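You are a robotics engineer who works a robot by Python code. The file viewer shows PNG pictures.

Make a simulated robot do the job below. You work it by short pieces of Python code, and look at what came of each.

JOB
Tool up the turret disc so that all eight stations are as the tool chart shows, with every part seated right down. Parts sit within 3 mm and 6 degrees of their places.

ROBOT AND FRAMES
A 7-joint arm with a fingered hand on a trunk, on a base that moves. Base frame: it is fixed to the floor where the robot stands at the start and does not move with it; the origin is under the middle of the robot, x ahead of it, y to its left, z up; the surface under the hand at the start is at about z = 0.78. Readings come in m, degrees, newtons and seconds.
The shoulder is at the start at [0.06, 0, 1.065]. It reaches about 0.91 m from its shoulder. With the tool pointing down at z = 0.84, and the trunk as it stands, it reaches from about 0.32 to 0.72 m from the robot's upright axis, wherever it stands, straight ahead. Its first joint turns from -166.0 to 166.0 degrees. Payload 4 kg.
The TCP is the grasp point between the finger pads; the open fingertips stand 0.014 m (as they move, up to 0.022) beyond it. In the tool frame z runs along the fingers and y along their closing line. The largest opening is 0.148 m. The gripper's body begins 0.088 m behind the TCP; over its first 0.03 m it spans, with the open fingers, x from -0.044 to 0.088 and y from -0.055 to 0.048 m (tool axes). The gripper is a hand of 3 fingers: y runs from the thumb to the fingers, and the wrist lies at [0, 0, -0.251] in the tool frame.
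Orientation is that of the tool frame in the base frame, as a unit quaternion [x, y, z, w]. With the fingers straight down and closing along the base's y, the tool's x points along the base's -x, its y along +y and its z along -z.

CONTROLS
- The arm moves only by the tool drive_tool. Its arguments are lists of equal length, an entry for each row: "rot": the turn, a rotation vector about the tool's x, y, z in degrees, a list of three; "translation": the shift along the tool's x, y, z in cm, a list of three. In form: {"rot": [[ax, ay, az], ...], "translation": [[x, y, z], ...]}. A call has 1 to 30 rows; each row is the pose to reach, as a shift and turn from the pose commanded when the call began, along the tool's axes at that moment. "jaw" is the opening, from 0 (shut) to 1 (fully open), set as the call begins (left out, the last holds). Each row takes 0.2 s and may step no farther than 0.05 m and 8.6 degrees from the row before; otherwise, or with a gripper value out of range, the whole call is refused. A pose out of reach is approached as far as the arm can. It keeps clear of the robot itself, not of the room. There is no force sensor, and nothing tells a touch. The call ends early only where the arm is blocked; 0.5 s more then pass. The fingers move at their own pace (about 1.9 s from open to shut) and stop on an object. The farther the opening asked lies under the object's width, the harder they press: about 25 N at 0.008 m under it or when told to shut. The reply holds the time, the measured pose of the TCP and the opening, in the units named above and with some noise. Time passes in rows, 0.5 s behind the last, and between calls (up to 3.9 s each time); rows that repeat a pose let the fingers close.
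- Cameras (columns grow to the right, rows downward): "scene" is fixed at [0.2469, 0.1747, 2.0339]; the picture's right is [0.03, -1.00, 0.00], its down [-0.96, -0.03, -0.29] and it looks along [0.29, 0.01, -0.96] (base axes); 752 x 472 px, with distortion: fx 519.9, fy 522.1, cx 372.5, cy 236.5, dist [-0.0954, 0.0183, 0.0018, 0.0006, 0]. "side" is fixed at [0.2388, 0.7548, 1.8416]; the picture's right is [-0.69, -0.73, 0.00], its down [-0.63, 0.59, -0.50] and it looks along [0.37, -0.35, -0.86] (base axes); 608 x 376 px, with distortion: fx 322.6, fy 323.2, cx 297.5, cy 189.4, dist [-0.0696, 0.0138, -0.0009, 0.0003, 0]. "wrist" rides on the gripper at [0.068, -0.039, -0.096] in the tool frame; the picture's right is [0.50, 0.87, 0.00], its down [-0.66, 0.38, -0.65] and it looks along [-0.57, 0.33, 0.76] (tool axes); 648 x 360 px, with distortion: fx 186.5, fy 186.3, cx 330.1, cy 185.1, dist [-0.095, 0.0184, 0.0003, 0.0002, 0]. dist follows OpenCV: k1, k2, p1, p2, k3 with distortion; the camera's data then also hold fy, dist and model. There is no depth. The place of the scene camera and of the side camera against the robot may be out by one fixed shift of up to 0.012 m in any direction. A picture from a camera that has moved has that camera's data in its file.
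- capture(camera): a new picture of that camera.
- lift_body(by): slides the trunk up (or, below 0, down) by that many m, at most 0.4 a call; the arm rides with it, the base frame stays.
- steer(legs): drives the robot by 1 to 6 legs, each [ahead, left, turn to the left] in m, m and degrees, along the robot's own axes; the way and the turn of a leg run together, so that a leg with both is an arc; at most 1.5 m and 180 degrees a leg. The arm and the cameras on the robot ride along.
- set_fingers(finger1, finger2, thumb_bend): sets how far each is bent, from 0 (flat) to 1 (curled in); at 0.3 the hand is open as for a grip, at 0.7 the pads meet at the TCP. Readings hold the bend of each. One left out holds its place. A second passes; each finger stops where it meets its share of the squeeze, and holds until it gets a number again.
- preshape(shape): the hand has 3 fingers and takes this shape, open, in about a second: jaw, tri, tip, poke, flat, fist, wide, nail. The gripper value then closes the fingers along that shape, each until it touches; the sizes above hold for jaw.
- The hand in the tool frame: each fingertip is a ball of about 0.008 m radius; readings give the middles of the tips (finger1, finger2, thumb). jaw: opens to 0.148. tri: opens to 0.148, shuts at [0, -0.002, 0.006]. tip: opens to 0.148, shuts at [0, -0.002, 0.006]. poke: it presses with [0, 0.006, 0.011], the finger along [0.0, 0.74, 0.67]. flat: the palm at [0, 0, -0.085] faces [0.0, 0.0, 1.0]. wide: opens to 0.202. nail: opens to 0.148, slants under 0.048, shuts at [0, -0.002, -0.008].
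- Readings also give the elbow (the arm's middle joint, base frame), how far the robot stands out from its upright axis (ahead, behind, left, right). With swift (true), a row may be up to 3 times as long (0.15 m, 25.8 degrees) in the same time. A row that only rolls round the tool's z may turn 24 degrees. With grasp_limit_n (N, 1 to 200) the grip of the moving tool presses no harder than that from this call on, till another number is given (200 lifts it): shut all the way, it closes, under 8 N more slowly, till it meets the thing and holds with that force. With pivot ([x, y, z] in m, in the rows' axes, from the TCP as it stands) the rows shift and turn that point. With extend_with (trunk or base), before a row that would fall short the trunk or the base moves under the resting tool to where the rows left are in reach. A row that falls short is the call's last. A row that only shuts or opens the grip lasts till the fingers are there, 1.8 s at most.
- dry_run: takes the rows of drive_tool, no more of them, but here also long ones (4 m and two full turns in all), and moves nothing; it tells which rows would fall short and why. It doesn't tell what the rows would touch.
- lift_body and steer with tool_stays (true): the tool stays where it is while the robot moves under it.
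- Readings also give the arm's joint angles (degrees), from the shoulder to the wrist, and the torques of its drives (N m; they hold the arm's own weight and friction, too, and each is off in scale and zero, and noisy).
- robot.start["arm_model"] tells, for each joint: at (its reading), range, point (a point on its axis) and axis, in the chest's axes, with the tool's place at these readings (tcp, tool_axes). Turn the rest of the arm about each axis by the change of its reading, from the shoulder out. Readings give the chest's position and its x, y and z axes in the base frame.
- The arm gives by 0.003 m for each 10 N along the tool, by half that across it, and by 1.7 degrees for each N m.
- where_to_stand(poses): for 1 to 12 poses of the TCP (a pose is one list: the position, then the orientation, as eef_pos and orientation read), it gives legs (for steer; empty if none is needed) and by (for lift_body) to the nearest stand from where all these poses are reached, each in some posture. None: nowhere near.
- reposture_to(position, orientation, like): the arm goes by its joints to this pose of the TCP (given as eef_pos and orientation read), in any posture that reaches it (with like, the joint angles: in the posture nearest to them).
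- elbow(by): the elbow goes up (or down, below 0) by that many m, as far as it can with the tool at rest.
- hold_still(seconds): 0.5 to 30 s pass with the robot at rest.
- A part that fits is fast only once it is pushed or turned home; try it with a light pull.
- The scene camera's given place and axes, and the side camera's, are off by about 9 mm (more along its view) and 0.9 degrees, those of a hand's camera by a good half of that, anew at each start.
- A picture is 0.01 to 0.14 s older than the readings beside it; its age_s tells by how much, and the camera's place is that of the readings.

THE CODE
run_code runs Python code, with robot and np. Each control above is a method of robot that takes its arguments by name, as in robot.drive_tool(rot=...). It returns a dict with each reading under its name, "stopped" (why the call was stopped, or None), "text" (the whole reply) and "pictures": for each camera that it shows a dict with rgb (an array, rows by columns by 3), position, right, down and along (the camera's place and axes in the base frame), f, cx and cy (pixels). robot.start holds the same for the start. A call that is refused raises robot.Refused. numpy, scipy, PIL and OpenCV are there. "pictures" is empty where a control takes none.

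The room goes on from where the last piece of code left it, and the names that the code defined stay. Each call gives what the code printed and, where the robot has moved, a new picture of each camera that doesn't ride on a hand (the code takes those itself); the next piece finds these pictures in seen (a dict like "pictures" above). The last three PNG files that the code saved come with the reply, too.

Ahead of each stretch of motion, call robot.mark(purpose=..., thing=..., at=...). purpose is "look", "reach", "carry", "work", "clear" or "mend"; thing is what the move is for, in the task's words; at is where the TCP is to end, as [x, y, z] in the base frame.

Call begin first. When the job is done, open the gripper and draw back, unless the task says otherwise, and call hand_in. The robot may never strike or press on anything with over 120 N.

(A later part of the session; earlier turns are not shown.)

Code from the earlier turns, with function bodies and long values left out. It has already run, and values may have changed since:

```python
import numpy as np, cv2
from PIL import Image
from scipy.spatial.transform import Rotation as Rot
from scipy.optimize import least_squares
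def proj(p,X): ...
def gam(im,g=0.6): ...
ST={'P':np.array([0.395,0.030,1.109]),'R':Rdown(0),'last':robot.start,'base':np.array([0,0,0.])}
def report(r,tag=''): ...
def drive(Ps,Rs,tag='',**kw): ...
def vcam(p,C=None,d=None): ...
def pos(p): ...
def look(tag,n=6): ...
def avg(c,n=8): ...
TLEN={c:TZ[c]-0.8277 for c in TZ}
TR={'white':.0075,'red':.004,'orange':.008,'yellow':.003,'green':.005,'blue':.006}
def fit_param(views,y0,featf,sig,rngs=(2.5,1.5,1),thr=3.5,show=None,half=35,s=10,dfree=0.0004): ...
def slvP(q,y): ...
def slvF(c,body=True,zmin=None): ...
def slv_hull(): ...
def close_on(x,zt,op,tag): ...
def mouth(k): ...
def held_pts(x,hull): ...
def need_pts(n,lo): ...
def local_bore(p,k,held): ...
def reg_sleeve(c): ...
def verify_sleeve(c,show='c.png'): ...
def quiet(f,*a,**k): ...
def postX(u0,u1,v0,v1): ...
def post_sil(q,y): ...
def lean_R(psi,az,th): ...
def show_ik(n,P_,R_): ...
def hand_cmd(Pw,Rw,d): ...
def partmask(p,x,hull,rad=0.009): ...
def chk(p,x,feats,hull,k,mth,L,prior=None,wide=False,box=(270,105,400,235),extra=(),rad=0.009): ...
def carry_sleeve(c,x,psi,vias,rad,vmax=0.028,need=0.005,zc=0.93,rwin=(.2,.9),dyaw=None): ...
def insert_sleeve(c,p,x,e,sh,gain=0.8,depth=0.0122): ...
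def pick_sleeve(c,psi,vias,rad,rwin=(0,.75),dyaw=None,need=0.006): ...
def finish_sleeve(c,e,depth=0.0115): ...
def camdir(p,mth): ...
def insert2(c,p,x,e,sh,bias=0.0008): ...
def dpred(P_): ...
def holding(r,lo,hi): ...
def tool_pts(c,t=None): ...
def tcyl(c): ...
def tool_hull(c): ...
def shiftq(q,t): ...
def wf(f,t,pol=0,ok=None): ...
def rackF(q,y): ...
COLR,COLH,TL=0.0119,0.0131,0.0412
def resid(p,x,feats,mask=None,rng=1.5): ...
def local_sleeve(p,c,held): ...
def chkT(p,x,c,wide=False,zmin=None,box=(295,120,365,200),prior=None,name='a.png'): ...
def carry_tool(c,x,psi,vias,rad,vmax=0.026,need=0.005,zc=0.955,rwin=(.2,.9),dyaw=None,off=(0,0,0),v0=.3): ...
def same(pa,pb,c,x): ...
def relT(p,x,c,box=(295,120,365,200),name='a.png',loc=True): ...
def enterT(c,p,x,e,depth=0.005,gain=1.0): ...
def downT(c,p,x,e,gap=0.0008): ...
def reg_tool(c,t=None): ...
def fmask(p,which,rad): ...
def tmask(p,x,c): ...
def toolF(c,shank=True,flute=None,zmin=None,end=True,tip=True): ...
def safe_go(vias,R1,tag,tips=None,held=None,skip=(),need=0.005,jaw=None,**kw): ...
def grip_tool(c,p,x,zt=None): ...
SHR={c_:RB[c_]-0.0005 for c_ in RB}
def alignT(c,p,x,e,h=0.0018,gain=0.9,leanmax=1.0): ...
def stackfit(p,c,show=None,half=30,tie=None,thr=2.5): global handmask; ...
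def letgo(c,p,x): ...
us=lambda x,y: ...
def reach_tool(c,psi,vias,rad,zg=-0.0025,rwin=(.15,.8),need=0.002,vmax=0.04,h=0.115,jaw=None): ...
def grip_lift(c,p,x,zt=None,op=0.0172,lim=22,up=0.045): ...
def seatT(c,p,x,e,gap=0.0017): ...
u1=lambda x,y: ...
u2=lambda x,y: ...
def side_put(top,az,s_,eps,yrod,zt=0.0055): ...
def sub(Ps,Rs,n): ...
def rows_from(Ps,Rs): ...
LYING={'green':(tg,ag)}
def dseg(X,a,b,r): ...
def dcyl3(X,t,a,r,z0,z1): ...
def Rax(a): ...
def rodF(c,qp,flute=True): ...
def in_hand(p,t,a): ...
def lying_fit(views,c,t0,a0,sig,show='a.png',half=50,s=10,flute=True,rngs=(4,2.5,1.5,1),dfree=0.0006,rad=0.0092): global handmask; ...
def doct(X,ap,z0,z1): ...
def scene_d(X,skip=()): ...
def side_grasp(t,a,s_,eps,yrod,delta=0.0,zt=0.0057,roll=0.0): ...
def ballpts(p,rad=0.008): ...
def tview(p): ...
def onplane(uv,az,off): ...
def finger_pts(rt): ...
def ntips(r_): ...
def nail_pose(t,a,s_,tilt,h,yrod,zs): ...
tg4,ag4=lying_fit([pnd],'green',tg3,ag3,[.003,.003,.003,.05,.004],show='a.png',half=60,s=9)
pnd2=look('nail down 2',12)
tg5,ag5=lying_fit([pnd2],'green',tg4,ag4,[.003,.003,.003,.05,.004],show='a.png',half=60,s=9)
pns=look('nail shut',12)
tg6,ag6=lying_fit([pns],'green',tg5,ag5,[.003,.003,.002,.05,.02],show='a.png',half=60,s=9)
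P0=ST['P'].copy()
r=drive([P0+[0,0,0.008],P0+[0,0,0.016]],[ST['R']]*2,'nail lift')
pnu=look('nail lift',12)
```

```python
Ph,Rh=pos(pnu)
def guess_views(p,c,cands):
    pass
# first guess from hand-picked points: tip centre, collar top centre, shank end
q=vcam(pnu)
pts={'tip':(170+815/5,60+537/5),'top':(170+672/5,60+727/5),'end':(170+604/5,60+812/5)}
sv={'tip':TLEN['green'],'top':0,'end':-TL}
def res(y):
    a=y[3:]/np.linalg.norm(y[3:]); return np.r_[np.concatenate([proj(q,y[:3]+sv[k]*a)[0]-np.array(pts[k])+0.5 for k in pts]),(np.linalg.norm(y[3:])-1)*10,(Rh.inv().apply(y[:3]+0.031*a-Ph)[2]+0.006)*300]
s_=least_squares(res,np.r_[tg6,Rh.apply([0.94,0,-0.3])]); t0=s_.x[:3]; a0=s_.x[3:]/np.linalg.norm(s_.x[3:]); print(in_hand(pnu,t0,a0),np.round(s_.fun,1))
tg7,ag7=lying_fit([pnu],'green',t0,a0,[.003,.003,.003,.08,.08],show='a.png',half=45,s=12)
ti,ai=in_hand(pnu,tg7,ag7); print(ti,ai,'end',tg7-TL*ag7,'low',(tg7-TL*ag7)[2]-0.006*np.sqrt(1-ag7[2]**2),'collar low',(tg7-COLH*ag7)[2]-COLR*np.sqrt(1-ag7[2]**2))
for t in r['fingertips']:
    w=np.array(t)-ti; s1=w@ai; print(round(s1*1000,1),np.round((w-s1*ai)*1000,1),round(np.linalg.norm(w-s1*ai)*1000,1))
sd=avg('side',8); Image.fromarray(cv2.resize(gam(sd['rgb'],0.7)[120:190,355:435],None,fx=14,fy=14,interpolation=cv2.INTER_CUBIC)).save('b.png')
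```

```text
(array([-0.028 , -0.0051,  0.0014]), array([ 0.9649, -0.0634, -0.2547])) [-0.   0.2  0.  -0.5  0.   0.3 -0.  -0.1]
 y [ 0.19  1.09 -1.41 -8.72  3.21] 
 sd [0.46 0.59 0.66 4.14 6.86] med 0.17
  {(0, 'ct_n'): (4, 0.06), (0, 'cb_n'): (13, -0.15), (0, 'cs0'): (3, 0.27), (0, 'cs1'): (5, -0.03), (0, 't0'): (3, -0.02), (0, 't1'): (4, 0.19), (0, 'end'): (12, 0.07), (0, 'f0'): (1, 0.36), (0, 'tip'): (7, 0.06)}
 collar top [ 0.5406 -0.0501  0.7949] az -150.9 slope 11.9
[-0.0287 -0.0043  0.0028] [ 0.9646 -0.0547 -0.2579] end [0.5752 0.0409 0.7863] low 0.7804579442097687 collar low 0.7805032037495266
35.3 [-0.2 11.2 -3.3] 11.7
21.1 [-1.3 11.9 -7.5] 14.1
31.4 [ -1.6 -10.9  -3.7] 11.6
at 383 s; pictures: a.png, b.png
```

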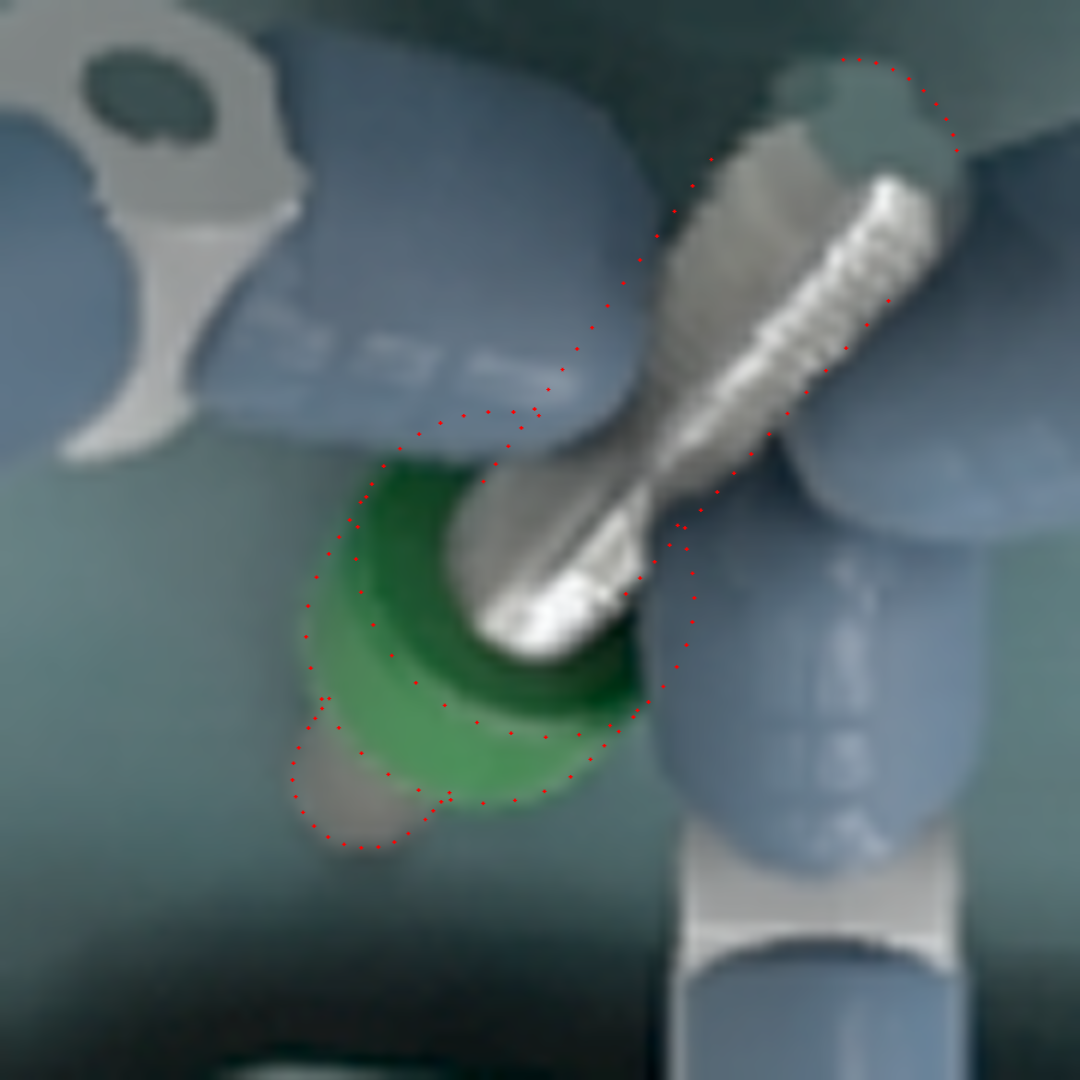

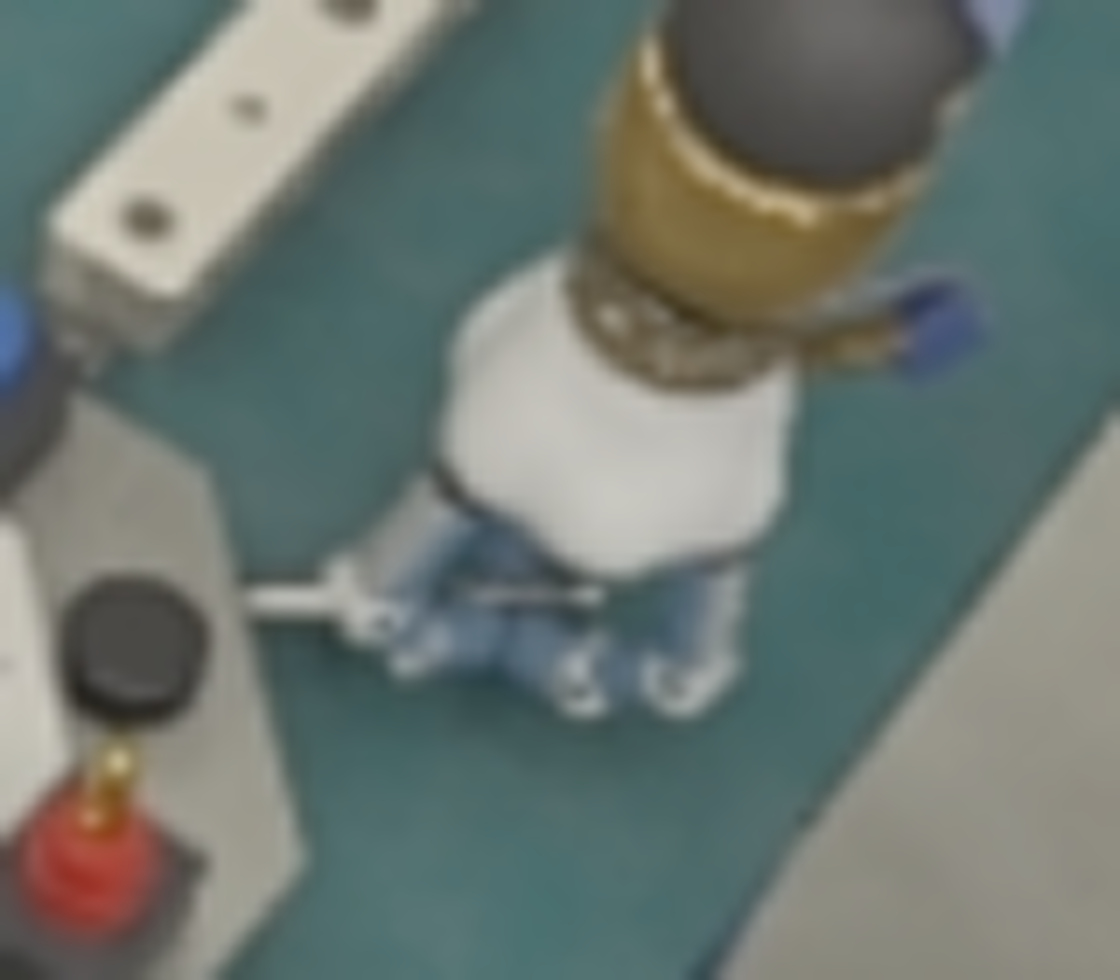

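```python
r=robot.hold_still(seconds=2.0); report(r,'still')
print(r['fingertips'],r['bend'])
pnv=look('nail lift still',12)
tg8,ag8=lying_fit([pnv],'green',tg7,ag7,[.003,.003,.003,.08,.08],show='a.png',half=45,s=12)
def offs(p,t,a):
    ti,ai=in_hand(p,t,a); n=np.array([0,0,1.])-ai[2]*ai; n/=np.linalg.norm(n); m=np.cross(n,ai)
    print(' in hand',np.round(ti*1000,1),np.round(ai,3),'theta %.1f'%np.degrees(-np.arcsin(ai[2])),'end low %.4f collar low %.4f'%((t-TL*a)[2]-0.006*np.sqrt(1-a[2]**2),(t-COLH*a)[2]-COLR*np.sqrt(1-a[2]**2)))
    for nm,t_ in zip(('f1','f2','th'),p['r']['fingertips']):
        w=np.array(t_)-ti; print('  ',nm,'s %.1f side %.1f beneath %.1f dist %.1f'%(w@ai*1000,w@m*1000,w@n*1000,np.hypot(w@m,w@n)*1000))
offs(pnv,tg8,ag8); print(TR,SHR)
d=np.abs(pnv['rgb'].astype(float)-pnu['rgb']).mean(2)[130:230,270:370]
Image.fromarray(cv2.resize(np.clip(d*6,0,255).astype(np.uint8),None,fx=8,fy=8,interpolation=cv2.INTER_NEAREST)).save('b.png')
```

```text
still t 384.5 pos [0.5155 0.0059 0.7952] err mm [-3.  -2.9  0.5] deg [-0.26  0.02 -0.86] open 0.0101 stopped None
   q [-18.3, 52.5, 40.8, 123.4, -76.6, 32.0, -23.1] tq [0.42, -14.28, 3.65, -1.67, -0.12, -0.08, 0.04] trunk [-0.561, 0.029]
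[[0.0056, 0.0049, -0.0077], [-0.0099, 0.006, -0.0086], [0.0, -0.0169, -0.0089]] [0.75, 0.74, 0.58]
 y [  0.76   1.44  -1.7    4.   -20.46] 
 sd [0.42 0.54 0.6  4.02 6.49] med 0.16
  {(0, 'ct_n'): (11, 0.51), (0, 'cb_n'): (14, -0.31), (0, 'cs0'): (3, 0.1), (0, 'cs1'): (5, -0.06), (0, 't0'): (3, 0.17), (0, 't1'): (3, 0.12), (0, 'end'): (12, 0.09), (0, 'f0'): (1, -0.02), (0, 'tip'): (7, -0.0)}
 collar top [ 0.5415 -0.0487  0.7932] az -150.7 slope 10.8
 in hand [-30.   -3.5   4.6] [ 0.969 -0.059 -0.238] theta 13.8 end low 0.7796 collar low 0.7790
   f1 s 37.0 side 10.6 beneath -3.6 dist 11.2
   f2 s 22.1 side 10.7 beneath -8.2 dist 13.5
   th s 33.1 side -11.5 beneath -5.8 dist 12.9
{'white': 0.008, 'red': 0.005, 'orange': 0.009, 'yellow': 0.004, 'green': 0.006, 'blue': 0.007} {'orange': 0.009, 'white': 0.008, 'yellow': 0.004, 'blue': 0.006999999999999999, 'red': 0.004999999999999999, 'green': 0.006}
at 385 s; pictures: scene, side, a.png, b.png
```

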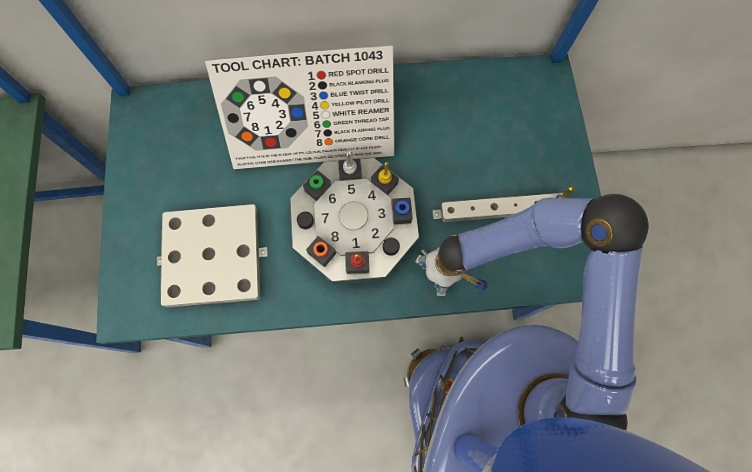

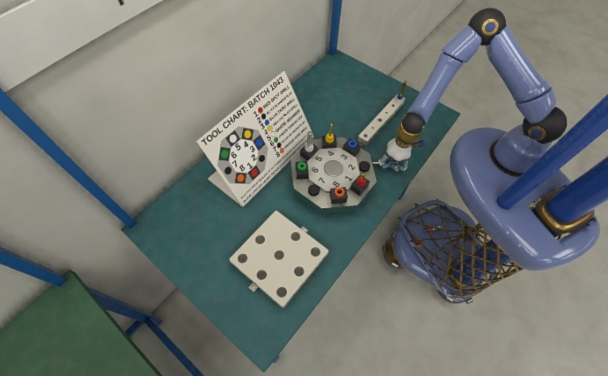

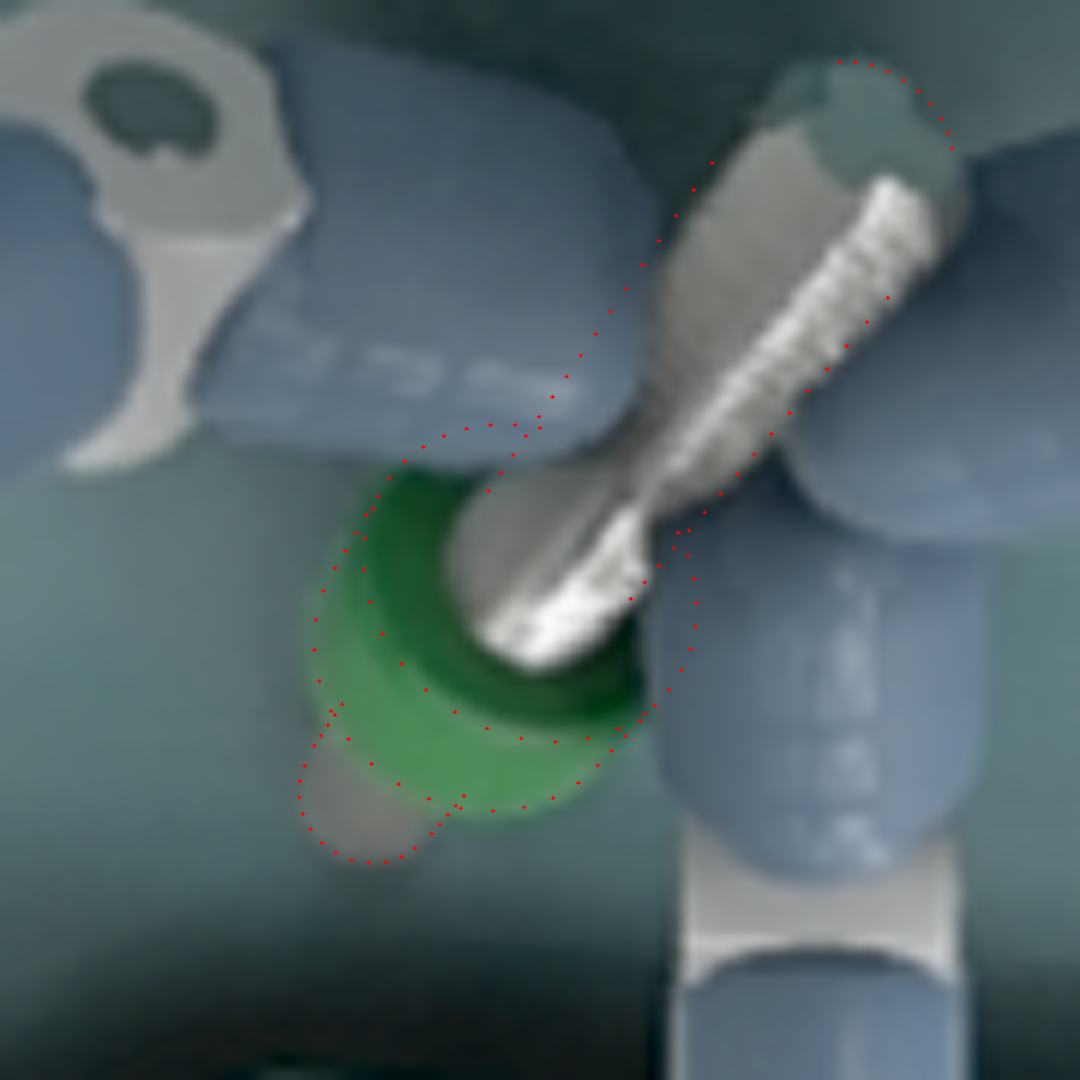

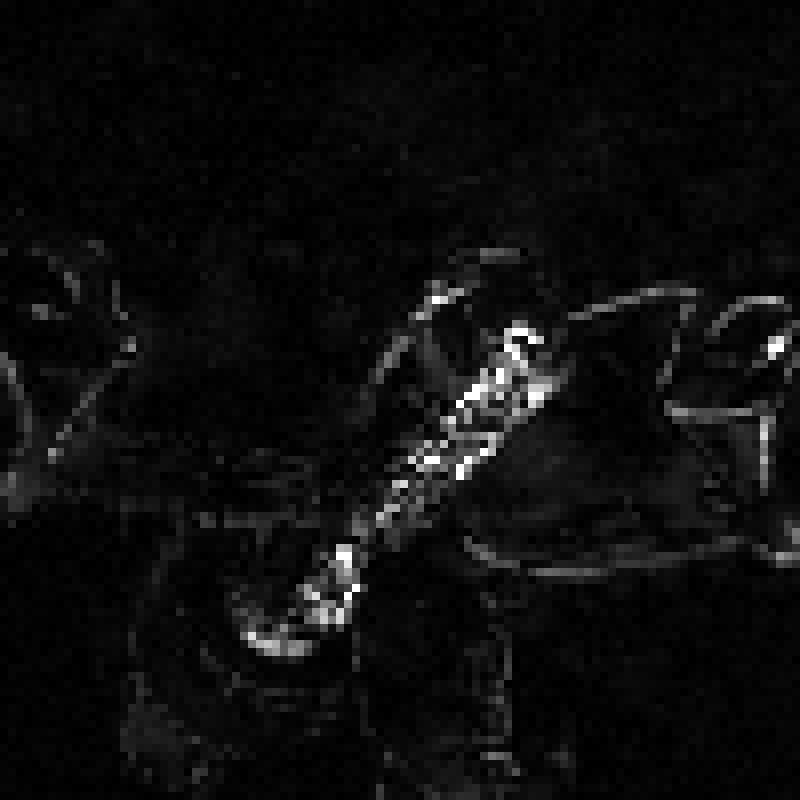

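```python
P0=ST['P'].copy()
r=drive([P0-[0,0,z] for z in (0.006,0.011,0.0142)],[ST['R']]*3,'nail back')
print(r['fingertips'],r['bend'])
pnb=look('nail back',12)
tg9,ag9=lying_fit([pnb],'green',tg6+[0,0,.0013],ag6,[.003,.003,.0007,.08,.02],show='a.png',half=55,s=10)
offs(pnb,tg9,ag9)
```

```text
nail back t 385.6 pos [0.5162 0.0065 0.7822] err mm [-2.3 -2.3  1.7] deg [-0.22 -0.09 -0.86] open 0.0103 stopped None
   q [-19.7, 54.1, 38.9, 122.7, -79.3, 30.9, -21.0] tq [0.41, -14.1, 2.76, -1.34, -0.14, 0.01, 0.08] trunk [-0.561, 0.029]
[[0.0058, 0.0036, -0.008], [-0.0083, 0.0056, -0.0101], [0.0, -0.0169, -0.0089]] [0.75, 0.74, 0.58]
 y [ 0.01  0.4  -0.54 32.69  6.87] 
 sd [ 0.37  0.48  0.55  5.96 15.07] med 0.22
  {(0, 'ct_n'): (3, 0.6), (0, 'cb_n'): (2, 0.54), (0, 'ct_f'): (2, -0.44), (0, 'cs0'): (1, -0.45), (0, 't0'): (6, 0.04), (0, 'f1'): (3, 0.0), (0, 'tip'): (6, 0.1)}
 collar top [ 0.5436 -0.0509  0.7902] az -154.6 slope -7.3
 in hand [-31.6  -6.4  -6.6] [0.997 0.009 0.075] theta -4.3 end low 0.7895 collar low 0.7801
   f1 s 37.2 side 9.7 beneath -4.2 dist 10.5
   f2 s 23.0 side 11.8 beneath -5.2 dist 12.9
   th s 31.2 side -10.8 beneath -4.7 dist 11.8
at 386 s; pictures: scene, side, a.png
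```

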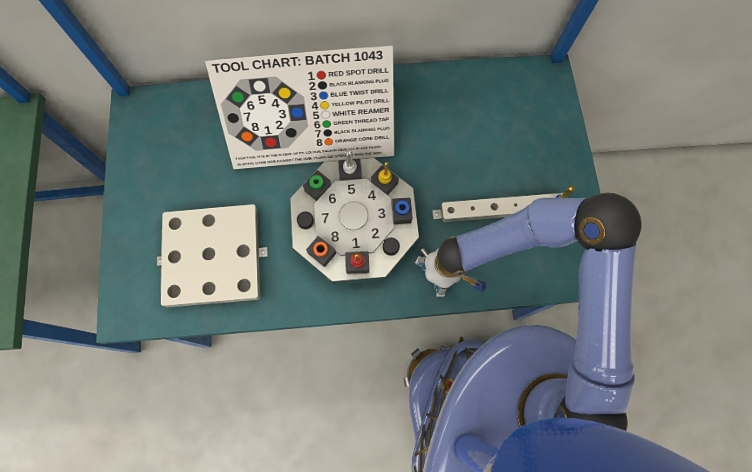

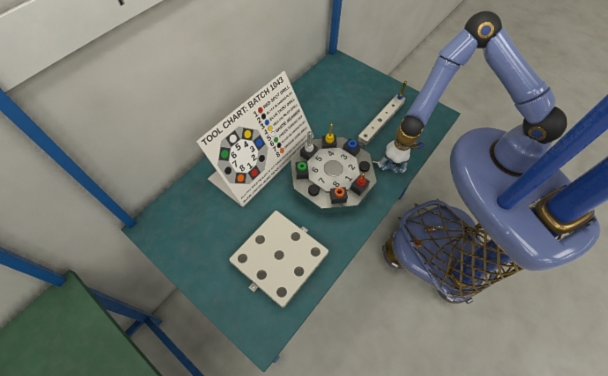

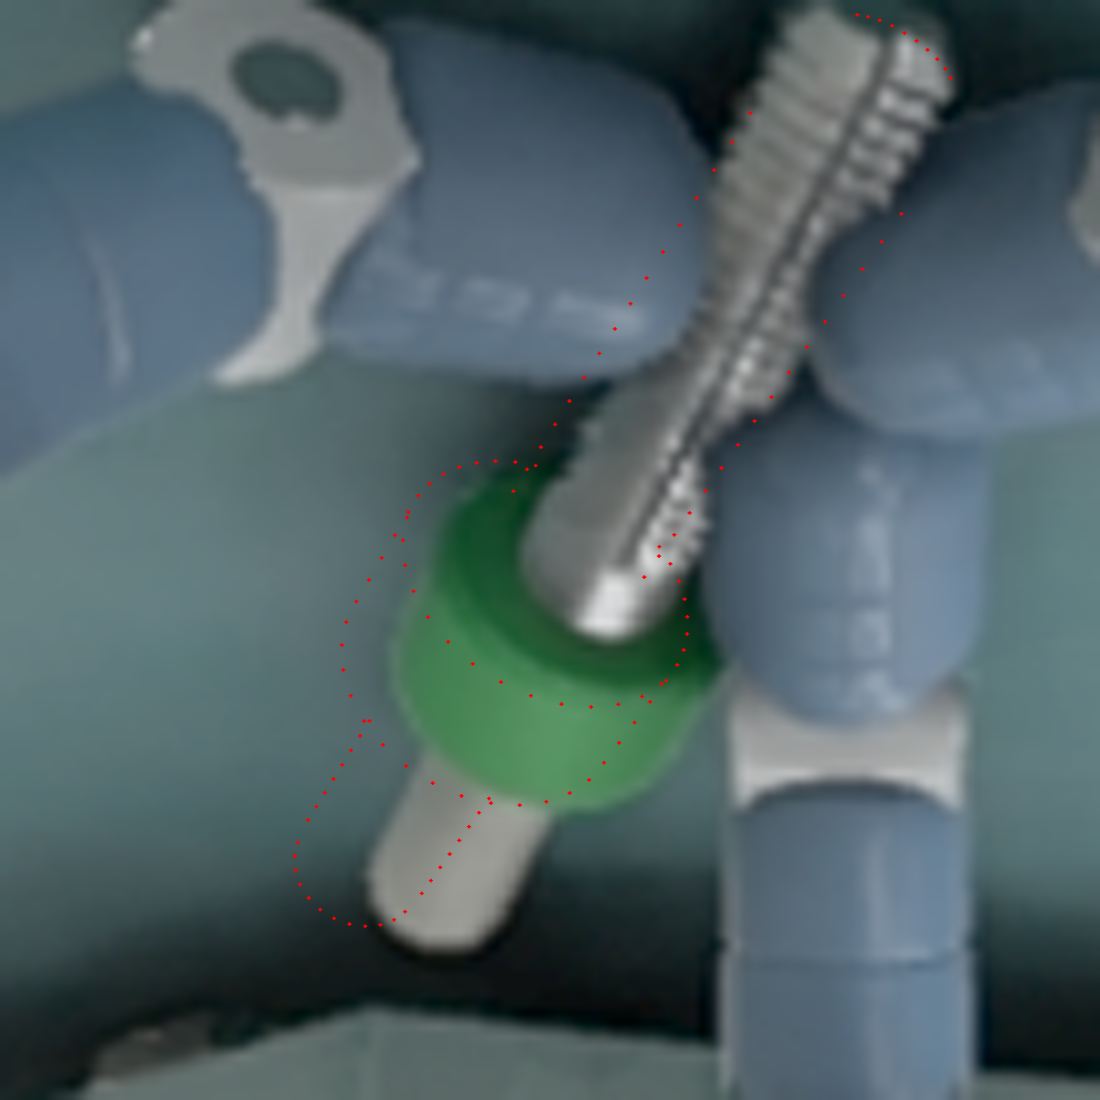

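```python
Ph,Rh=pos(pnb)
t0=Ph+Rh.apply([-0.0305,-0.003,-0.006]); a0=Rh.apply([0.995,-0.065,0.07]); a0/=np.linalg.norm(a0)
tg9,ag9=lying_fit([pnb],'green',t0,a0,[.003,.003,.0007,.08,.03],show='a.png',half=55,s=10)
offs(pnb,tg9,ag9)
```

```text
y [  1.13   1.26  -0.36   9.18 -21.12] 
 sd [0.27 0.35 0.36 3.05 6.98] med 0.18
  {(0, 'ct_n'): (2, -0.34), (0, 'cb_n'): (14, 0.15), (0, 'ct_f'): (5, 0.41), (0, 'cs0'): (2, 0.22), (0, 'cs1'): (4, -0.18), (0, 't0'): (8, -0.23), (0, 't1'): (8, 0.05), (0, 'end'): (12, 0.0), (0, 'f0'): (1, 0.6), (0, 'f1'): (7, -0.11), (0, 'tip'): (5, 0.15)}
 collar top [ 0.5425 -0.0472  0.7892] az -149.8 slope -8.2
 in hand [-32.1  -2.6  -5.6] [ 0.993 -0.074  0.091] theta -5.2 end low 0.7892 collar low 0.7793
   f1 s 37.0 side 9.0 beneath -5.8 dist 10.7
   f2 s 22.6 side 9.9 beneath -6.6 dist 11.9
   th s 32.6 side -11.9 beneath -6.4 dist 13.5
at 386 s; pictures: a.png
```

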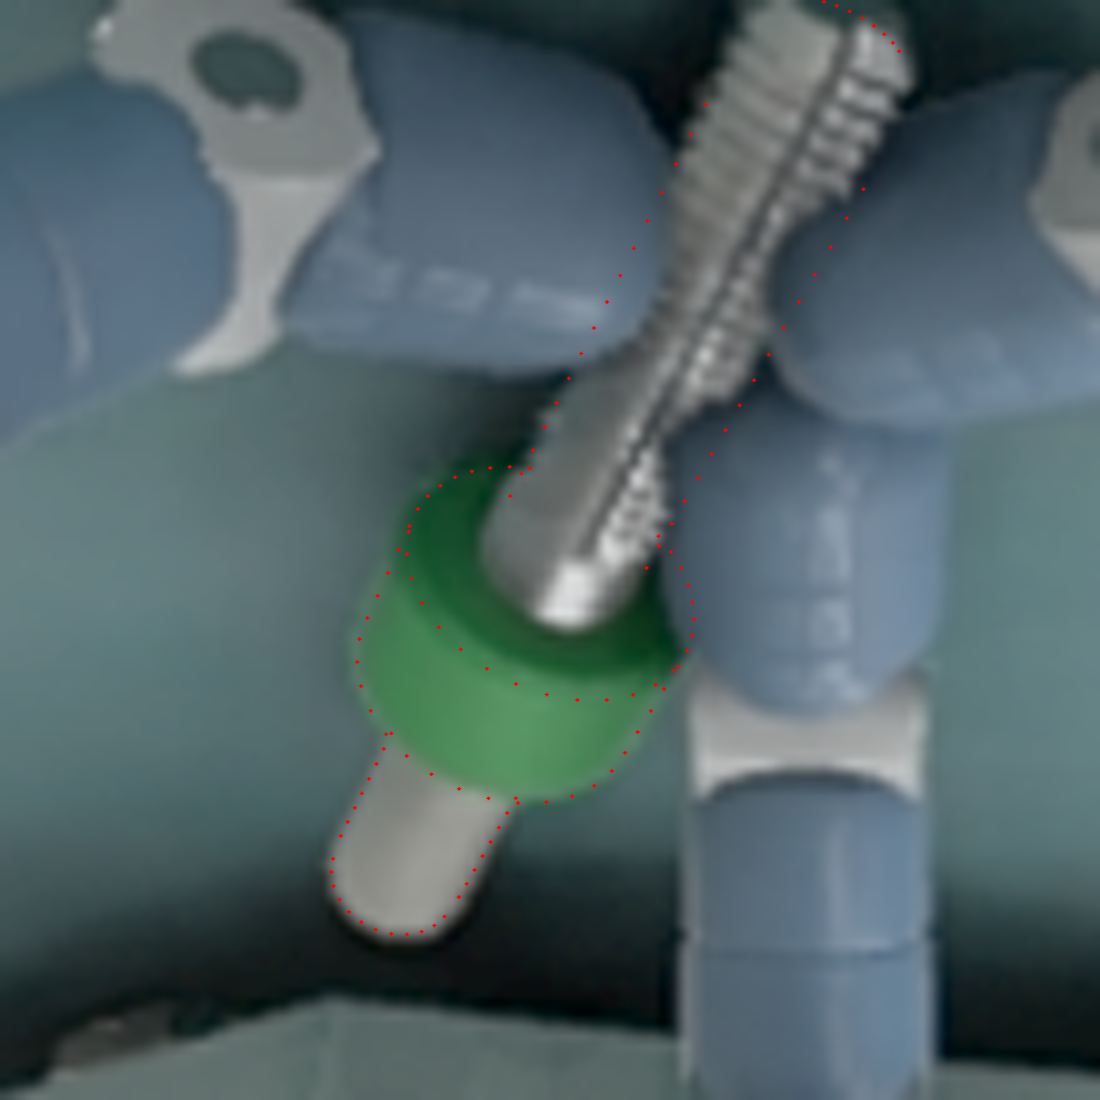

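```python
Ph,Rh=pos(pnb)
tt=tg9-Rh.apply([-0.0016,0.0012,0.0018]); aa=ag9*[1,1,0]; aa=aa/np.linalg.norm(aa)*np.cos(np.radians(7.2))+[0,0,-np.sin(np.radians(7.2))]
LYING['green']=(tt,aa)
Pn,Rn=nail_pose(tt,aa,0.031,1.5,0.0003,-0.0045,0.7797)
Pc,Rc=hand_cmd(Pn,Rn,pnb['d']); print(np.round((Pc-ST['P'])*1000,1),np.round(ST['R'].inv().apply(Pc-ST['P'])*1000,1),np.degrees((ST['R'].inv()*Rc).as_rotvec()).round(1),Pc)
P0,R0=ST['P'].copy(),ST['R']
Rm_=lambda f: Rot.from_rotvec((Rc*R0.inv()).as_rotvec()*f)*R0
Pm=Pc*[1,1,0]+P0*[0,0,1]
r=drive([P0,P0+(Pm-P0)*.5,Pm,(Pm+Pc)/2,Pc],[R0,Rm_(.5),Rc,Rc,Rc],'nail regrip',jaw=0.032/0.148)
print(r['fingertips'],r['bend'])
pnr=look('nail regrip',12)
tgA,agA=lying_fit([pnr],'green',tg9,aa,[.003,.003,.002,.08,.01],show='a.png',half=55,s=10)
offs(pnr,tgA,agA)
```

```text
[ 0.2 -1.7 -2. ] [ 0.9 -1.5  2. ] [-0.2  1.5 -4.3] [0.5187 0.0071 0.7785]
nail regrip t 388.1 pos [0.516  0.0034 0.78  ] err mm [-2.7 -3.7  1.5] deg [ 0.03  0.03 -1.08] open 0.0313 stopped None
   q [-18.6, 55.4, 40.0, 121.6, -76.6, 32.7, -28.5] tq [0.55, -13.42, 3.07, -1.28, -0.01, 0.05, -0.01] trunk [-0.561, 0.029]
[[0.0195, 0.0119, -0.0094], [-0.0205, 0.0127, -0.0085], [-0.0002, -0.0234, -0.0082]] [0.67, 0.67, 0.55]
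 y [ -0.18  -0.46   1.12 -20.78   4.36] 
 sd [0.46 0.59 0.47 4.69 8.93] med 0.21
  {(0, 'ct_n'): (8, 0.14), (0, 'cb_n'): (13, 0.01), (0, 'ct_f'): (8, 0.05), (0, 'cs0'): (3, -0.31), (0, 'cs1'): (5, 0.05), (0, 't0'): (7, 0.15), (0, 't1'): (8, -0.25), (0, 'f0'): (11, -0.06), (0, 'f1'): (10, 0.08)}
 collar top [ 0.5423 -0.0476  0.7903] az -151.0 slope -6.9
 in hand [-32.2  -3.7  -9.5] [0.995 0.021 0.095] theta -5.4 end low 0.7894 collar low 0.7801
   f1 s 51.8 side 14.5 beneath -4.8 dist 15.3
   f2 s 12.1 side 16.1 beneath -0.1 dist 16.1
   th s 31.6 side -20.4 beneath -1.7 dist 20.4
at 388 s; pictures: scene, side, a.png
```

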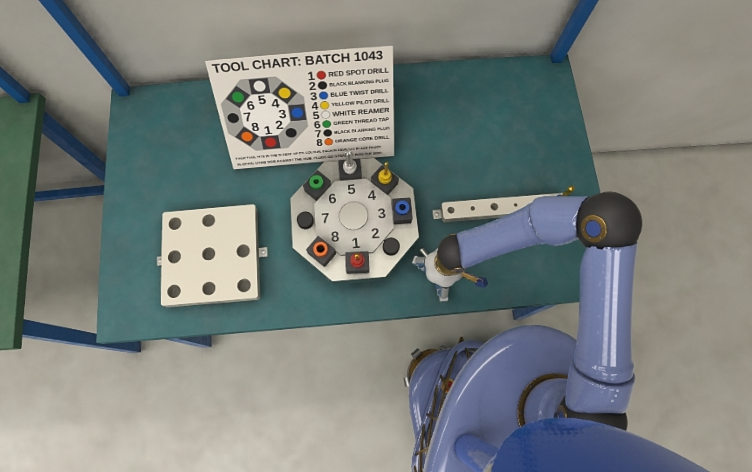

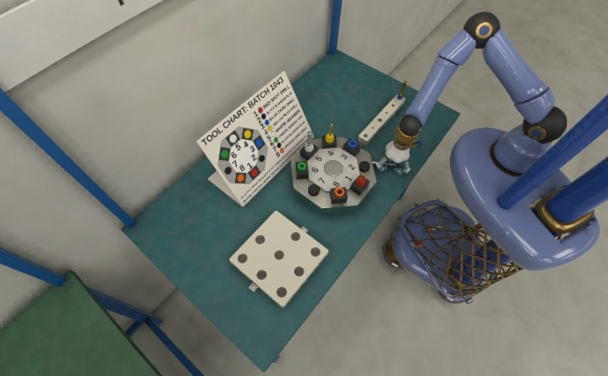

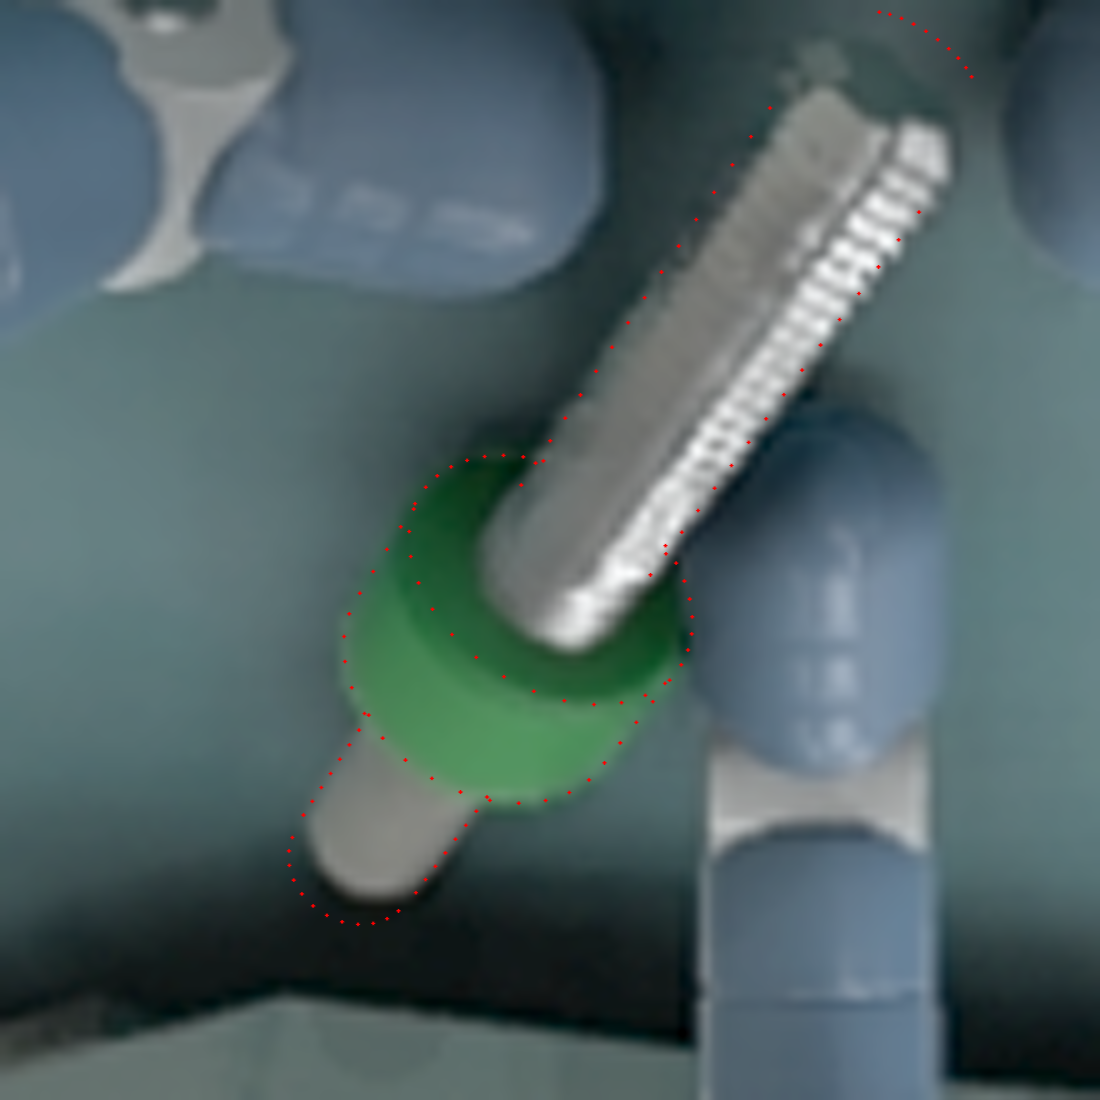

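```python
a0=agA*[1,1,0]; a0/=np.linalg.norm(a0)
tgA,agA=lying_fit([pnr],'green',tgA,a0,[.003,.003,.002,.08,.06],show='a.png',half=55,s=10)
offs(pnr,tgA,agA)
```

```text
y [  0.04  -0.12   0.28  39.32 -28.83] 
 sd [0.27 0.4  0.39 3.21 6.18] med 0.14
  {(0, 'ct_n'): (3, 0.59), (0, 'cb_n'): (14, -0.3), (0, 'ct_f'): (10, 0.03), (0, 'cs0'): (3, -0.37), (0, 'cs1'): (5, 0.07), (0, 't0'): (6, -0.05), (0, 't1'): (6, 0.06), (0, 'end'): (12, 0.05), (0, 'f0'): (11, 0.15), (0, 'f1'): (11, -0.08), (0, 'tip'): (3, 0.04)}
 collar top [ 0.5423 -0.0478  0.7906] az -148.8 slope -1.7
 in hand [-32.2  -3.8  -9.8] [ 1.    -0.018  0.003] theta -0.2 end low 0.7858 collar low 0.7791
   f1 s 51.4 side 16.7 beneath 0.2 dist 16.7
   f2 s 11.4 side 16.7 beneath 1.3 dist 16.8
   th s 32.3 side -19.0 beneath 1.5 dist 19.1
at 388 s; pictures: a.png
```

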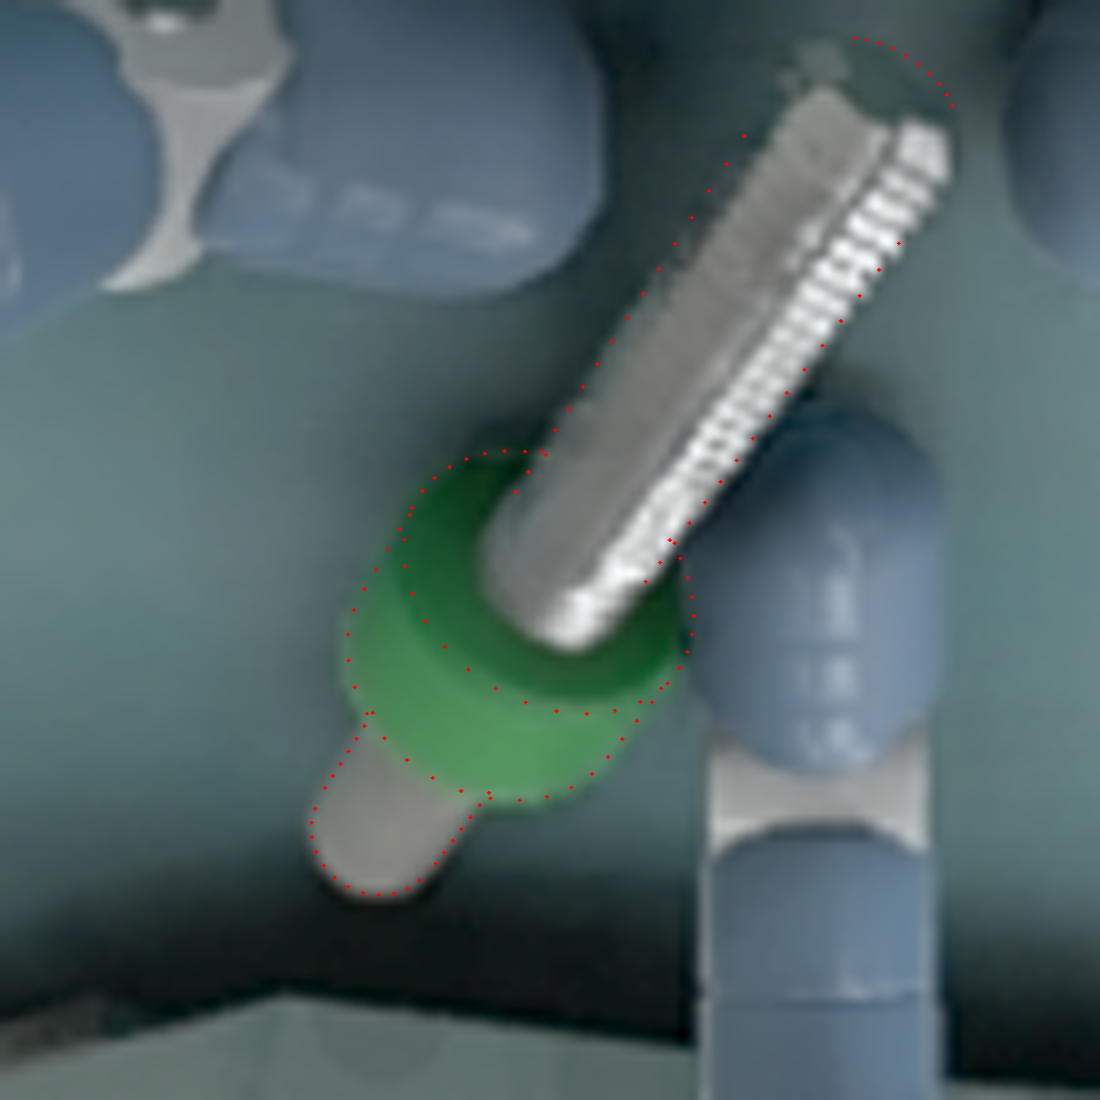

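```python
P0,R0=ST['P'].copy(),ST['R']
R1=R0*Rot.from_rotvec(np.radians([0,-3.0,0])); print('tool x slope',np.degrees(np.arcsin(R0.apply([1,0,0])[2])),np.degrees(np.arcsin(R1.apply([1,0,0])[2])))
if R1.apply([1,0,0])[2]<R0.apply([1,0,0])[2]: R1=R0*Rot.from_rotvec(np.radians([0,3.0,0]))
P1=P0+R0.apply([0,-0.001,0]); P1[2]=0.7825
# keep the tips' x in place while the tilt changes
P1+=(R0.apply([0,0,-0.008])-R1.apply([0,0,-0.008]))*[1,1,0]
r=drive([(P0+P1)/2,P1],[Rot.from_rotvec((R1*R0.inv()).as_rotvec()*.5)*R0,R1],'nail level')
r=drive([P1]*3,[R1]*3,'nail shut',jaw=0.0,grasp_limit_n=5); print(r['fingertips'],r['bend'])
r=drive([P1]*3,[R1]*3,'nail firm',jaw=0.0,grasp_limit_n=13); print(r['fingertips'],r['bend'])
pns=look('nail firm',12)
tgB,agB=lying_fit([pns],'green',tgA,agA,[.003,.003,.002,.08,.06],show='a.png',half=55,s=10)
offs(pns,tgB,agB)
```

```text
tool x slope -1.78001181141209 -4.780001521130738
nail level t 388.8 pos [0.516  0.0023 0.7839] err mm [-3.  -3.7  1.4] deg [-0.16 -0.01 -0.82] open 0.0318 stopped None
   q [-17.5, 56.6, 42.1, 119.1, -70.7, 36.9, -34.5] tq [0.14, -14.21, 3.85, -1.79, -0.02, 0.02, 0.03] trunk [-0.561, 0.029]
nail shut t 390.5 pos [0.5159 0.0025 0.7835] err mm [-3.1 -3.5  1. ] deg [-0.16 -0.01 -0.82] open 0.0123 stopped None
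   q [-17.6, 56.7, 42.1, 119.1, -70.8, 36.9, -34.5] tq [0.4, -14.58, 3.64, -1.66, -0.05, -0.03, 0.06] trunk [-0.561, 0.029]
[[0.01, 0.0053, -0.01], [-0.0057, 0.0046, -0.0096], [0.0001, -0.0181, -0.0078]] [0.73, 0.75, 0.58]
nail firm t 391.3 pos [0.5159 0.0025 0.7834] err mm [-3.1 -3.5  0.9] deg [-0.16 -0.01 -0.82] open 0.0097 stopped None
   q [-17.5, 56.7, 42.1, 119.1, -70.7, 36.9, -34.5] tq [0.32, -14.64, 3.92, -1.51, -0.06, -0.08, 0.05] trunk [-0.561, 0.029]
[[0.0081, 0.0059, -0.01], [-0.0047, 0.0051, -0.0097], [-0.0002, -0.0156, -0.008]] [0.75, 0.76, 0.59]
 y [  2.16  -1.35   0.33 -33.59  -3.29] 
 sd [0.24 0.35 0.37 3.27 6.25] med 0.19
  {(0, 'ct_n'): (8, -0.03), (0, 'cb_n'): (13, 0.01), (0, 'ct_f'): (10, -0.01), (0, 'cs0'): (5, 0.26), (0, 'cs1'): (5, -0.07), (0, 't0'): (8, -0.14), (0, 't1'): (8, 0.01), (0, 'end'): (12, -0.03), (0, 'f0'): (2, 0.46), (0, 'f1'): (7, -0.28), (0, 'tip'): (6, 0.11)}
 collar top [ 0.5443 -0.0494  0.791 ] az -150.7 slope -1.8
 in hand [-33.   -5.2  -7.8] [0.998 0.015 0.058] theta -3.3 end low 0.7863 collar low 0.7795
   f1 s 41.1 side 10.5 beneath -4.6 dist 11.4
   f2 s 28.3 side 9.9 beneath -3.5 dist 10.5
   th s 32.6 side -10.9 beneath -2.1 dist 11.1
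at 391 s; pictures: scene, side, a.png
```

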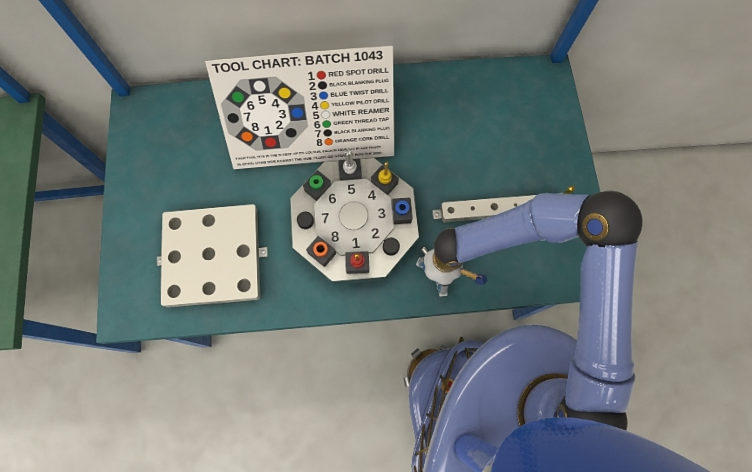

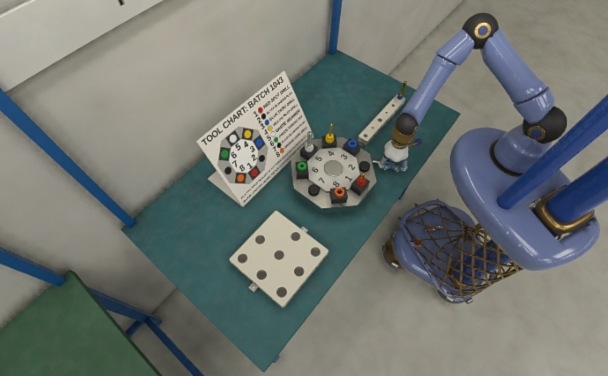

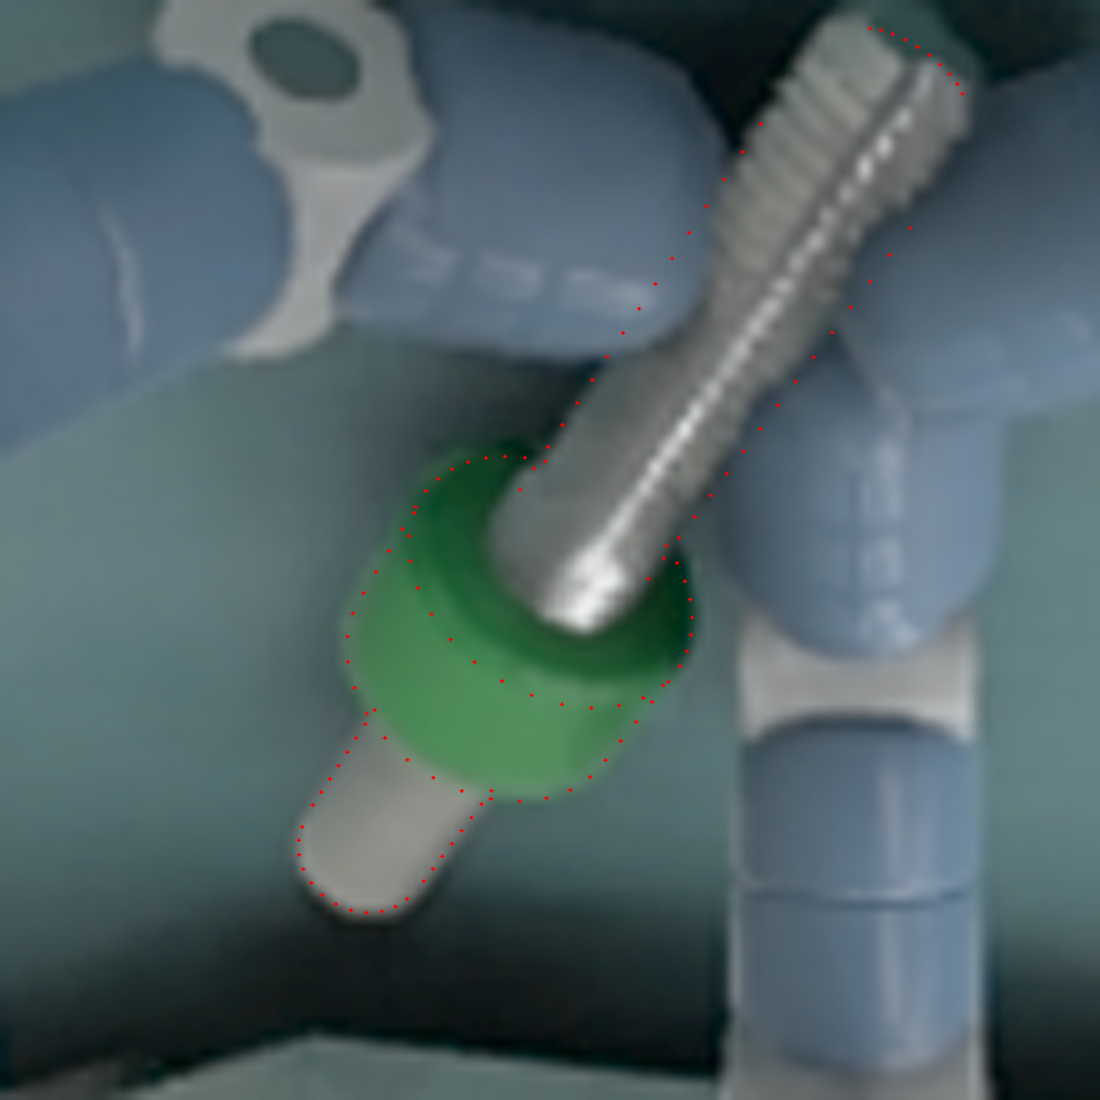

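```python
P0=ST['P'].copy()
r=drive([P0+[0,0,0.004],P0+[0,0,0.010],P0+[0,0,0.016]],[ST['R']]*3,'nail lift')
print(r['fingertips'],r['bend'])
pnu=look('nail lift 2',12)
Image.fromarray(cv2.resize(gam(pnu['rgb'],0.6)[100:260,220:420],None,fx=7,fy=7,interpolation=cv2.INTER_CUBIC)).save('b.png')
ti,ai=in_hand(pns,tgB,agB); Ph,Rh=pos(pnu)
tgC,agC=lying_fit([pnu],'green',Ph+Rh.apply(ti),Rh.apply(ai),[.003,.003,.003,.08,.15],show='a.png',half=55,s=10)
offs(pnu,tgC,agC)
```

```text
nail lift t 392.2 pos [0.515  0.0022 0.7999] err mm [-4.  -3.8  1.4] deg [-0.16 -0.01 -0.82] open 0.0096 stopped None
   q [-16.2, 54.6, 44.1, 119.9, -68.2, 38.2, -36.3] tq [0.63, -14.08, 3.98, -2.04, -0.02, 0.04, 0.02] trunk [-0.561, 0.029]
[[0.0081, 0.0059, -0.01], [-0.0047, 0.0051, -0.0097], [-0.0002, -0.0156, -0.008]] [0.75, 0.76, 0.59]
 y [-0.01  0.67 -1.65 10.43 54.17] 
 sd [0.27 0.42 0.47 3.61 7.26] med 0.23
  {(0, 'ct_n'): (5, -0.19), (0, 'cb_n'): (10, 0.25), (0, 'ct_f'): (9, -0.1), (0, 'cs0'): (5, -0.28), (0, 'cs1'): (4, -0.19), (0, 't0'): (7, -0.13), (0, 't1'): (6, 0.47), (0, 'end'): (12, -0.11), (0, 'f1'): (3, 0.13), (0, 'tip'): (6, 0.02)}
 collar top [ 0.5443 -0.0487  0.8053] az -150.1 slope 1.3
 in hand [-33.4  -4.6  -6.2] [1.    0.005 0.004] theta -0.2 end low 0.7984 collar low 0.7931
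   f1 s 41.6 side 10.3 beneath -4.0 dist 11.1
   f2 s 28.8 side 9.6 beneath -3.6 dist 10.3
   th s 33.2 side -11.1 beneath -2.0 dist 11.3
at 392 s; pictures: scene, side, b.png, a.png
```

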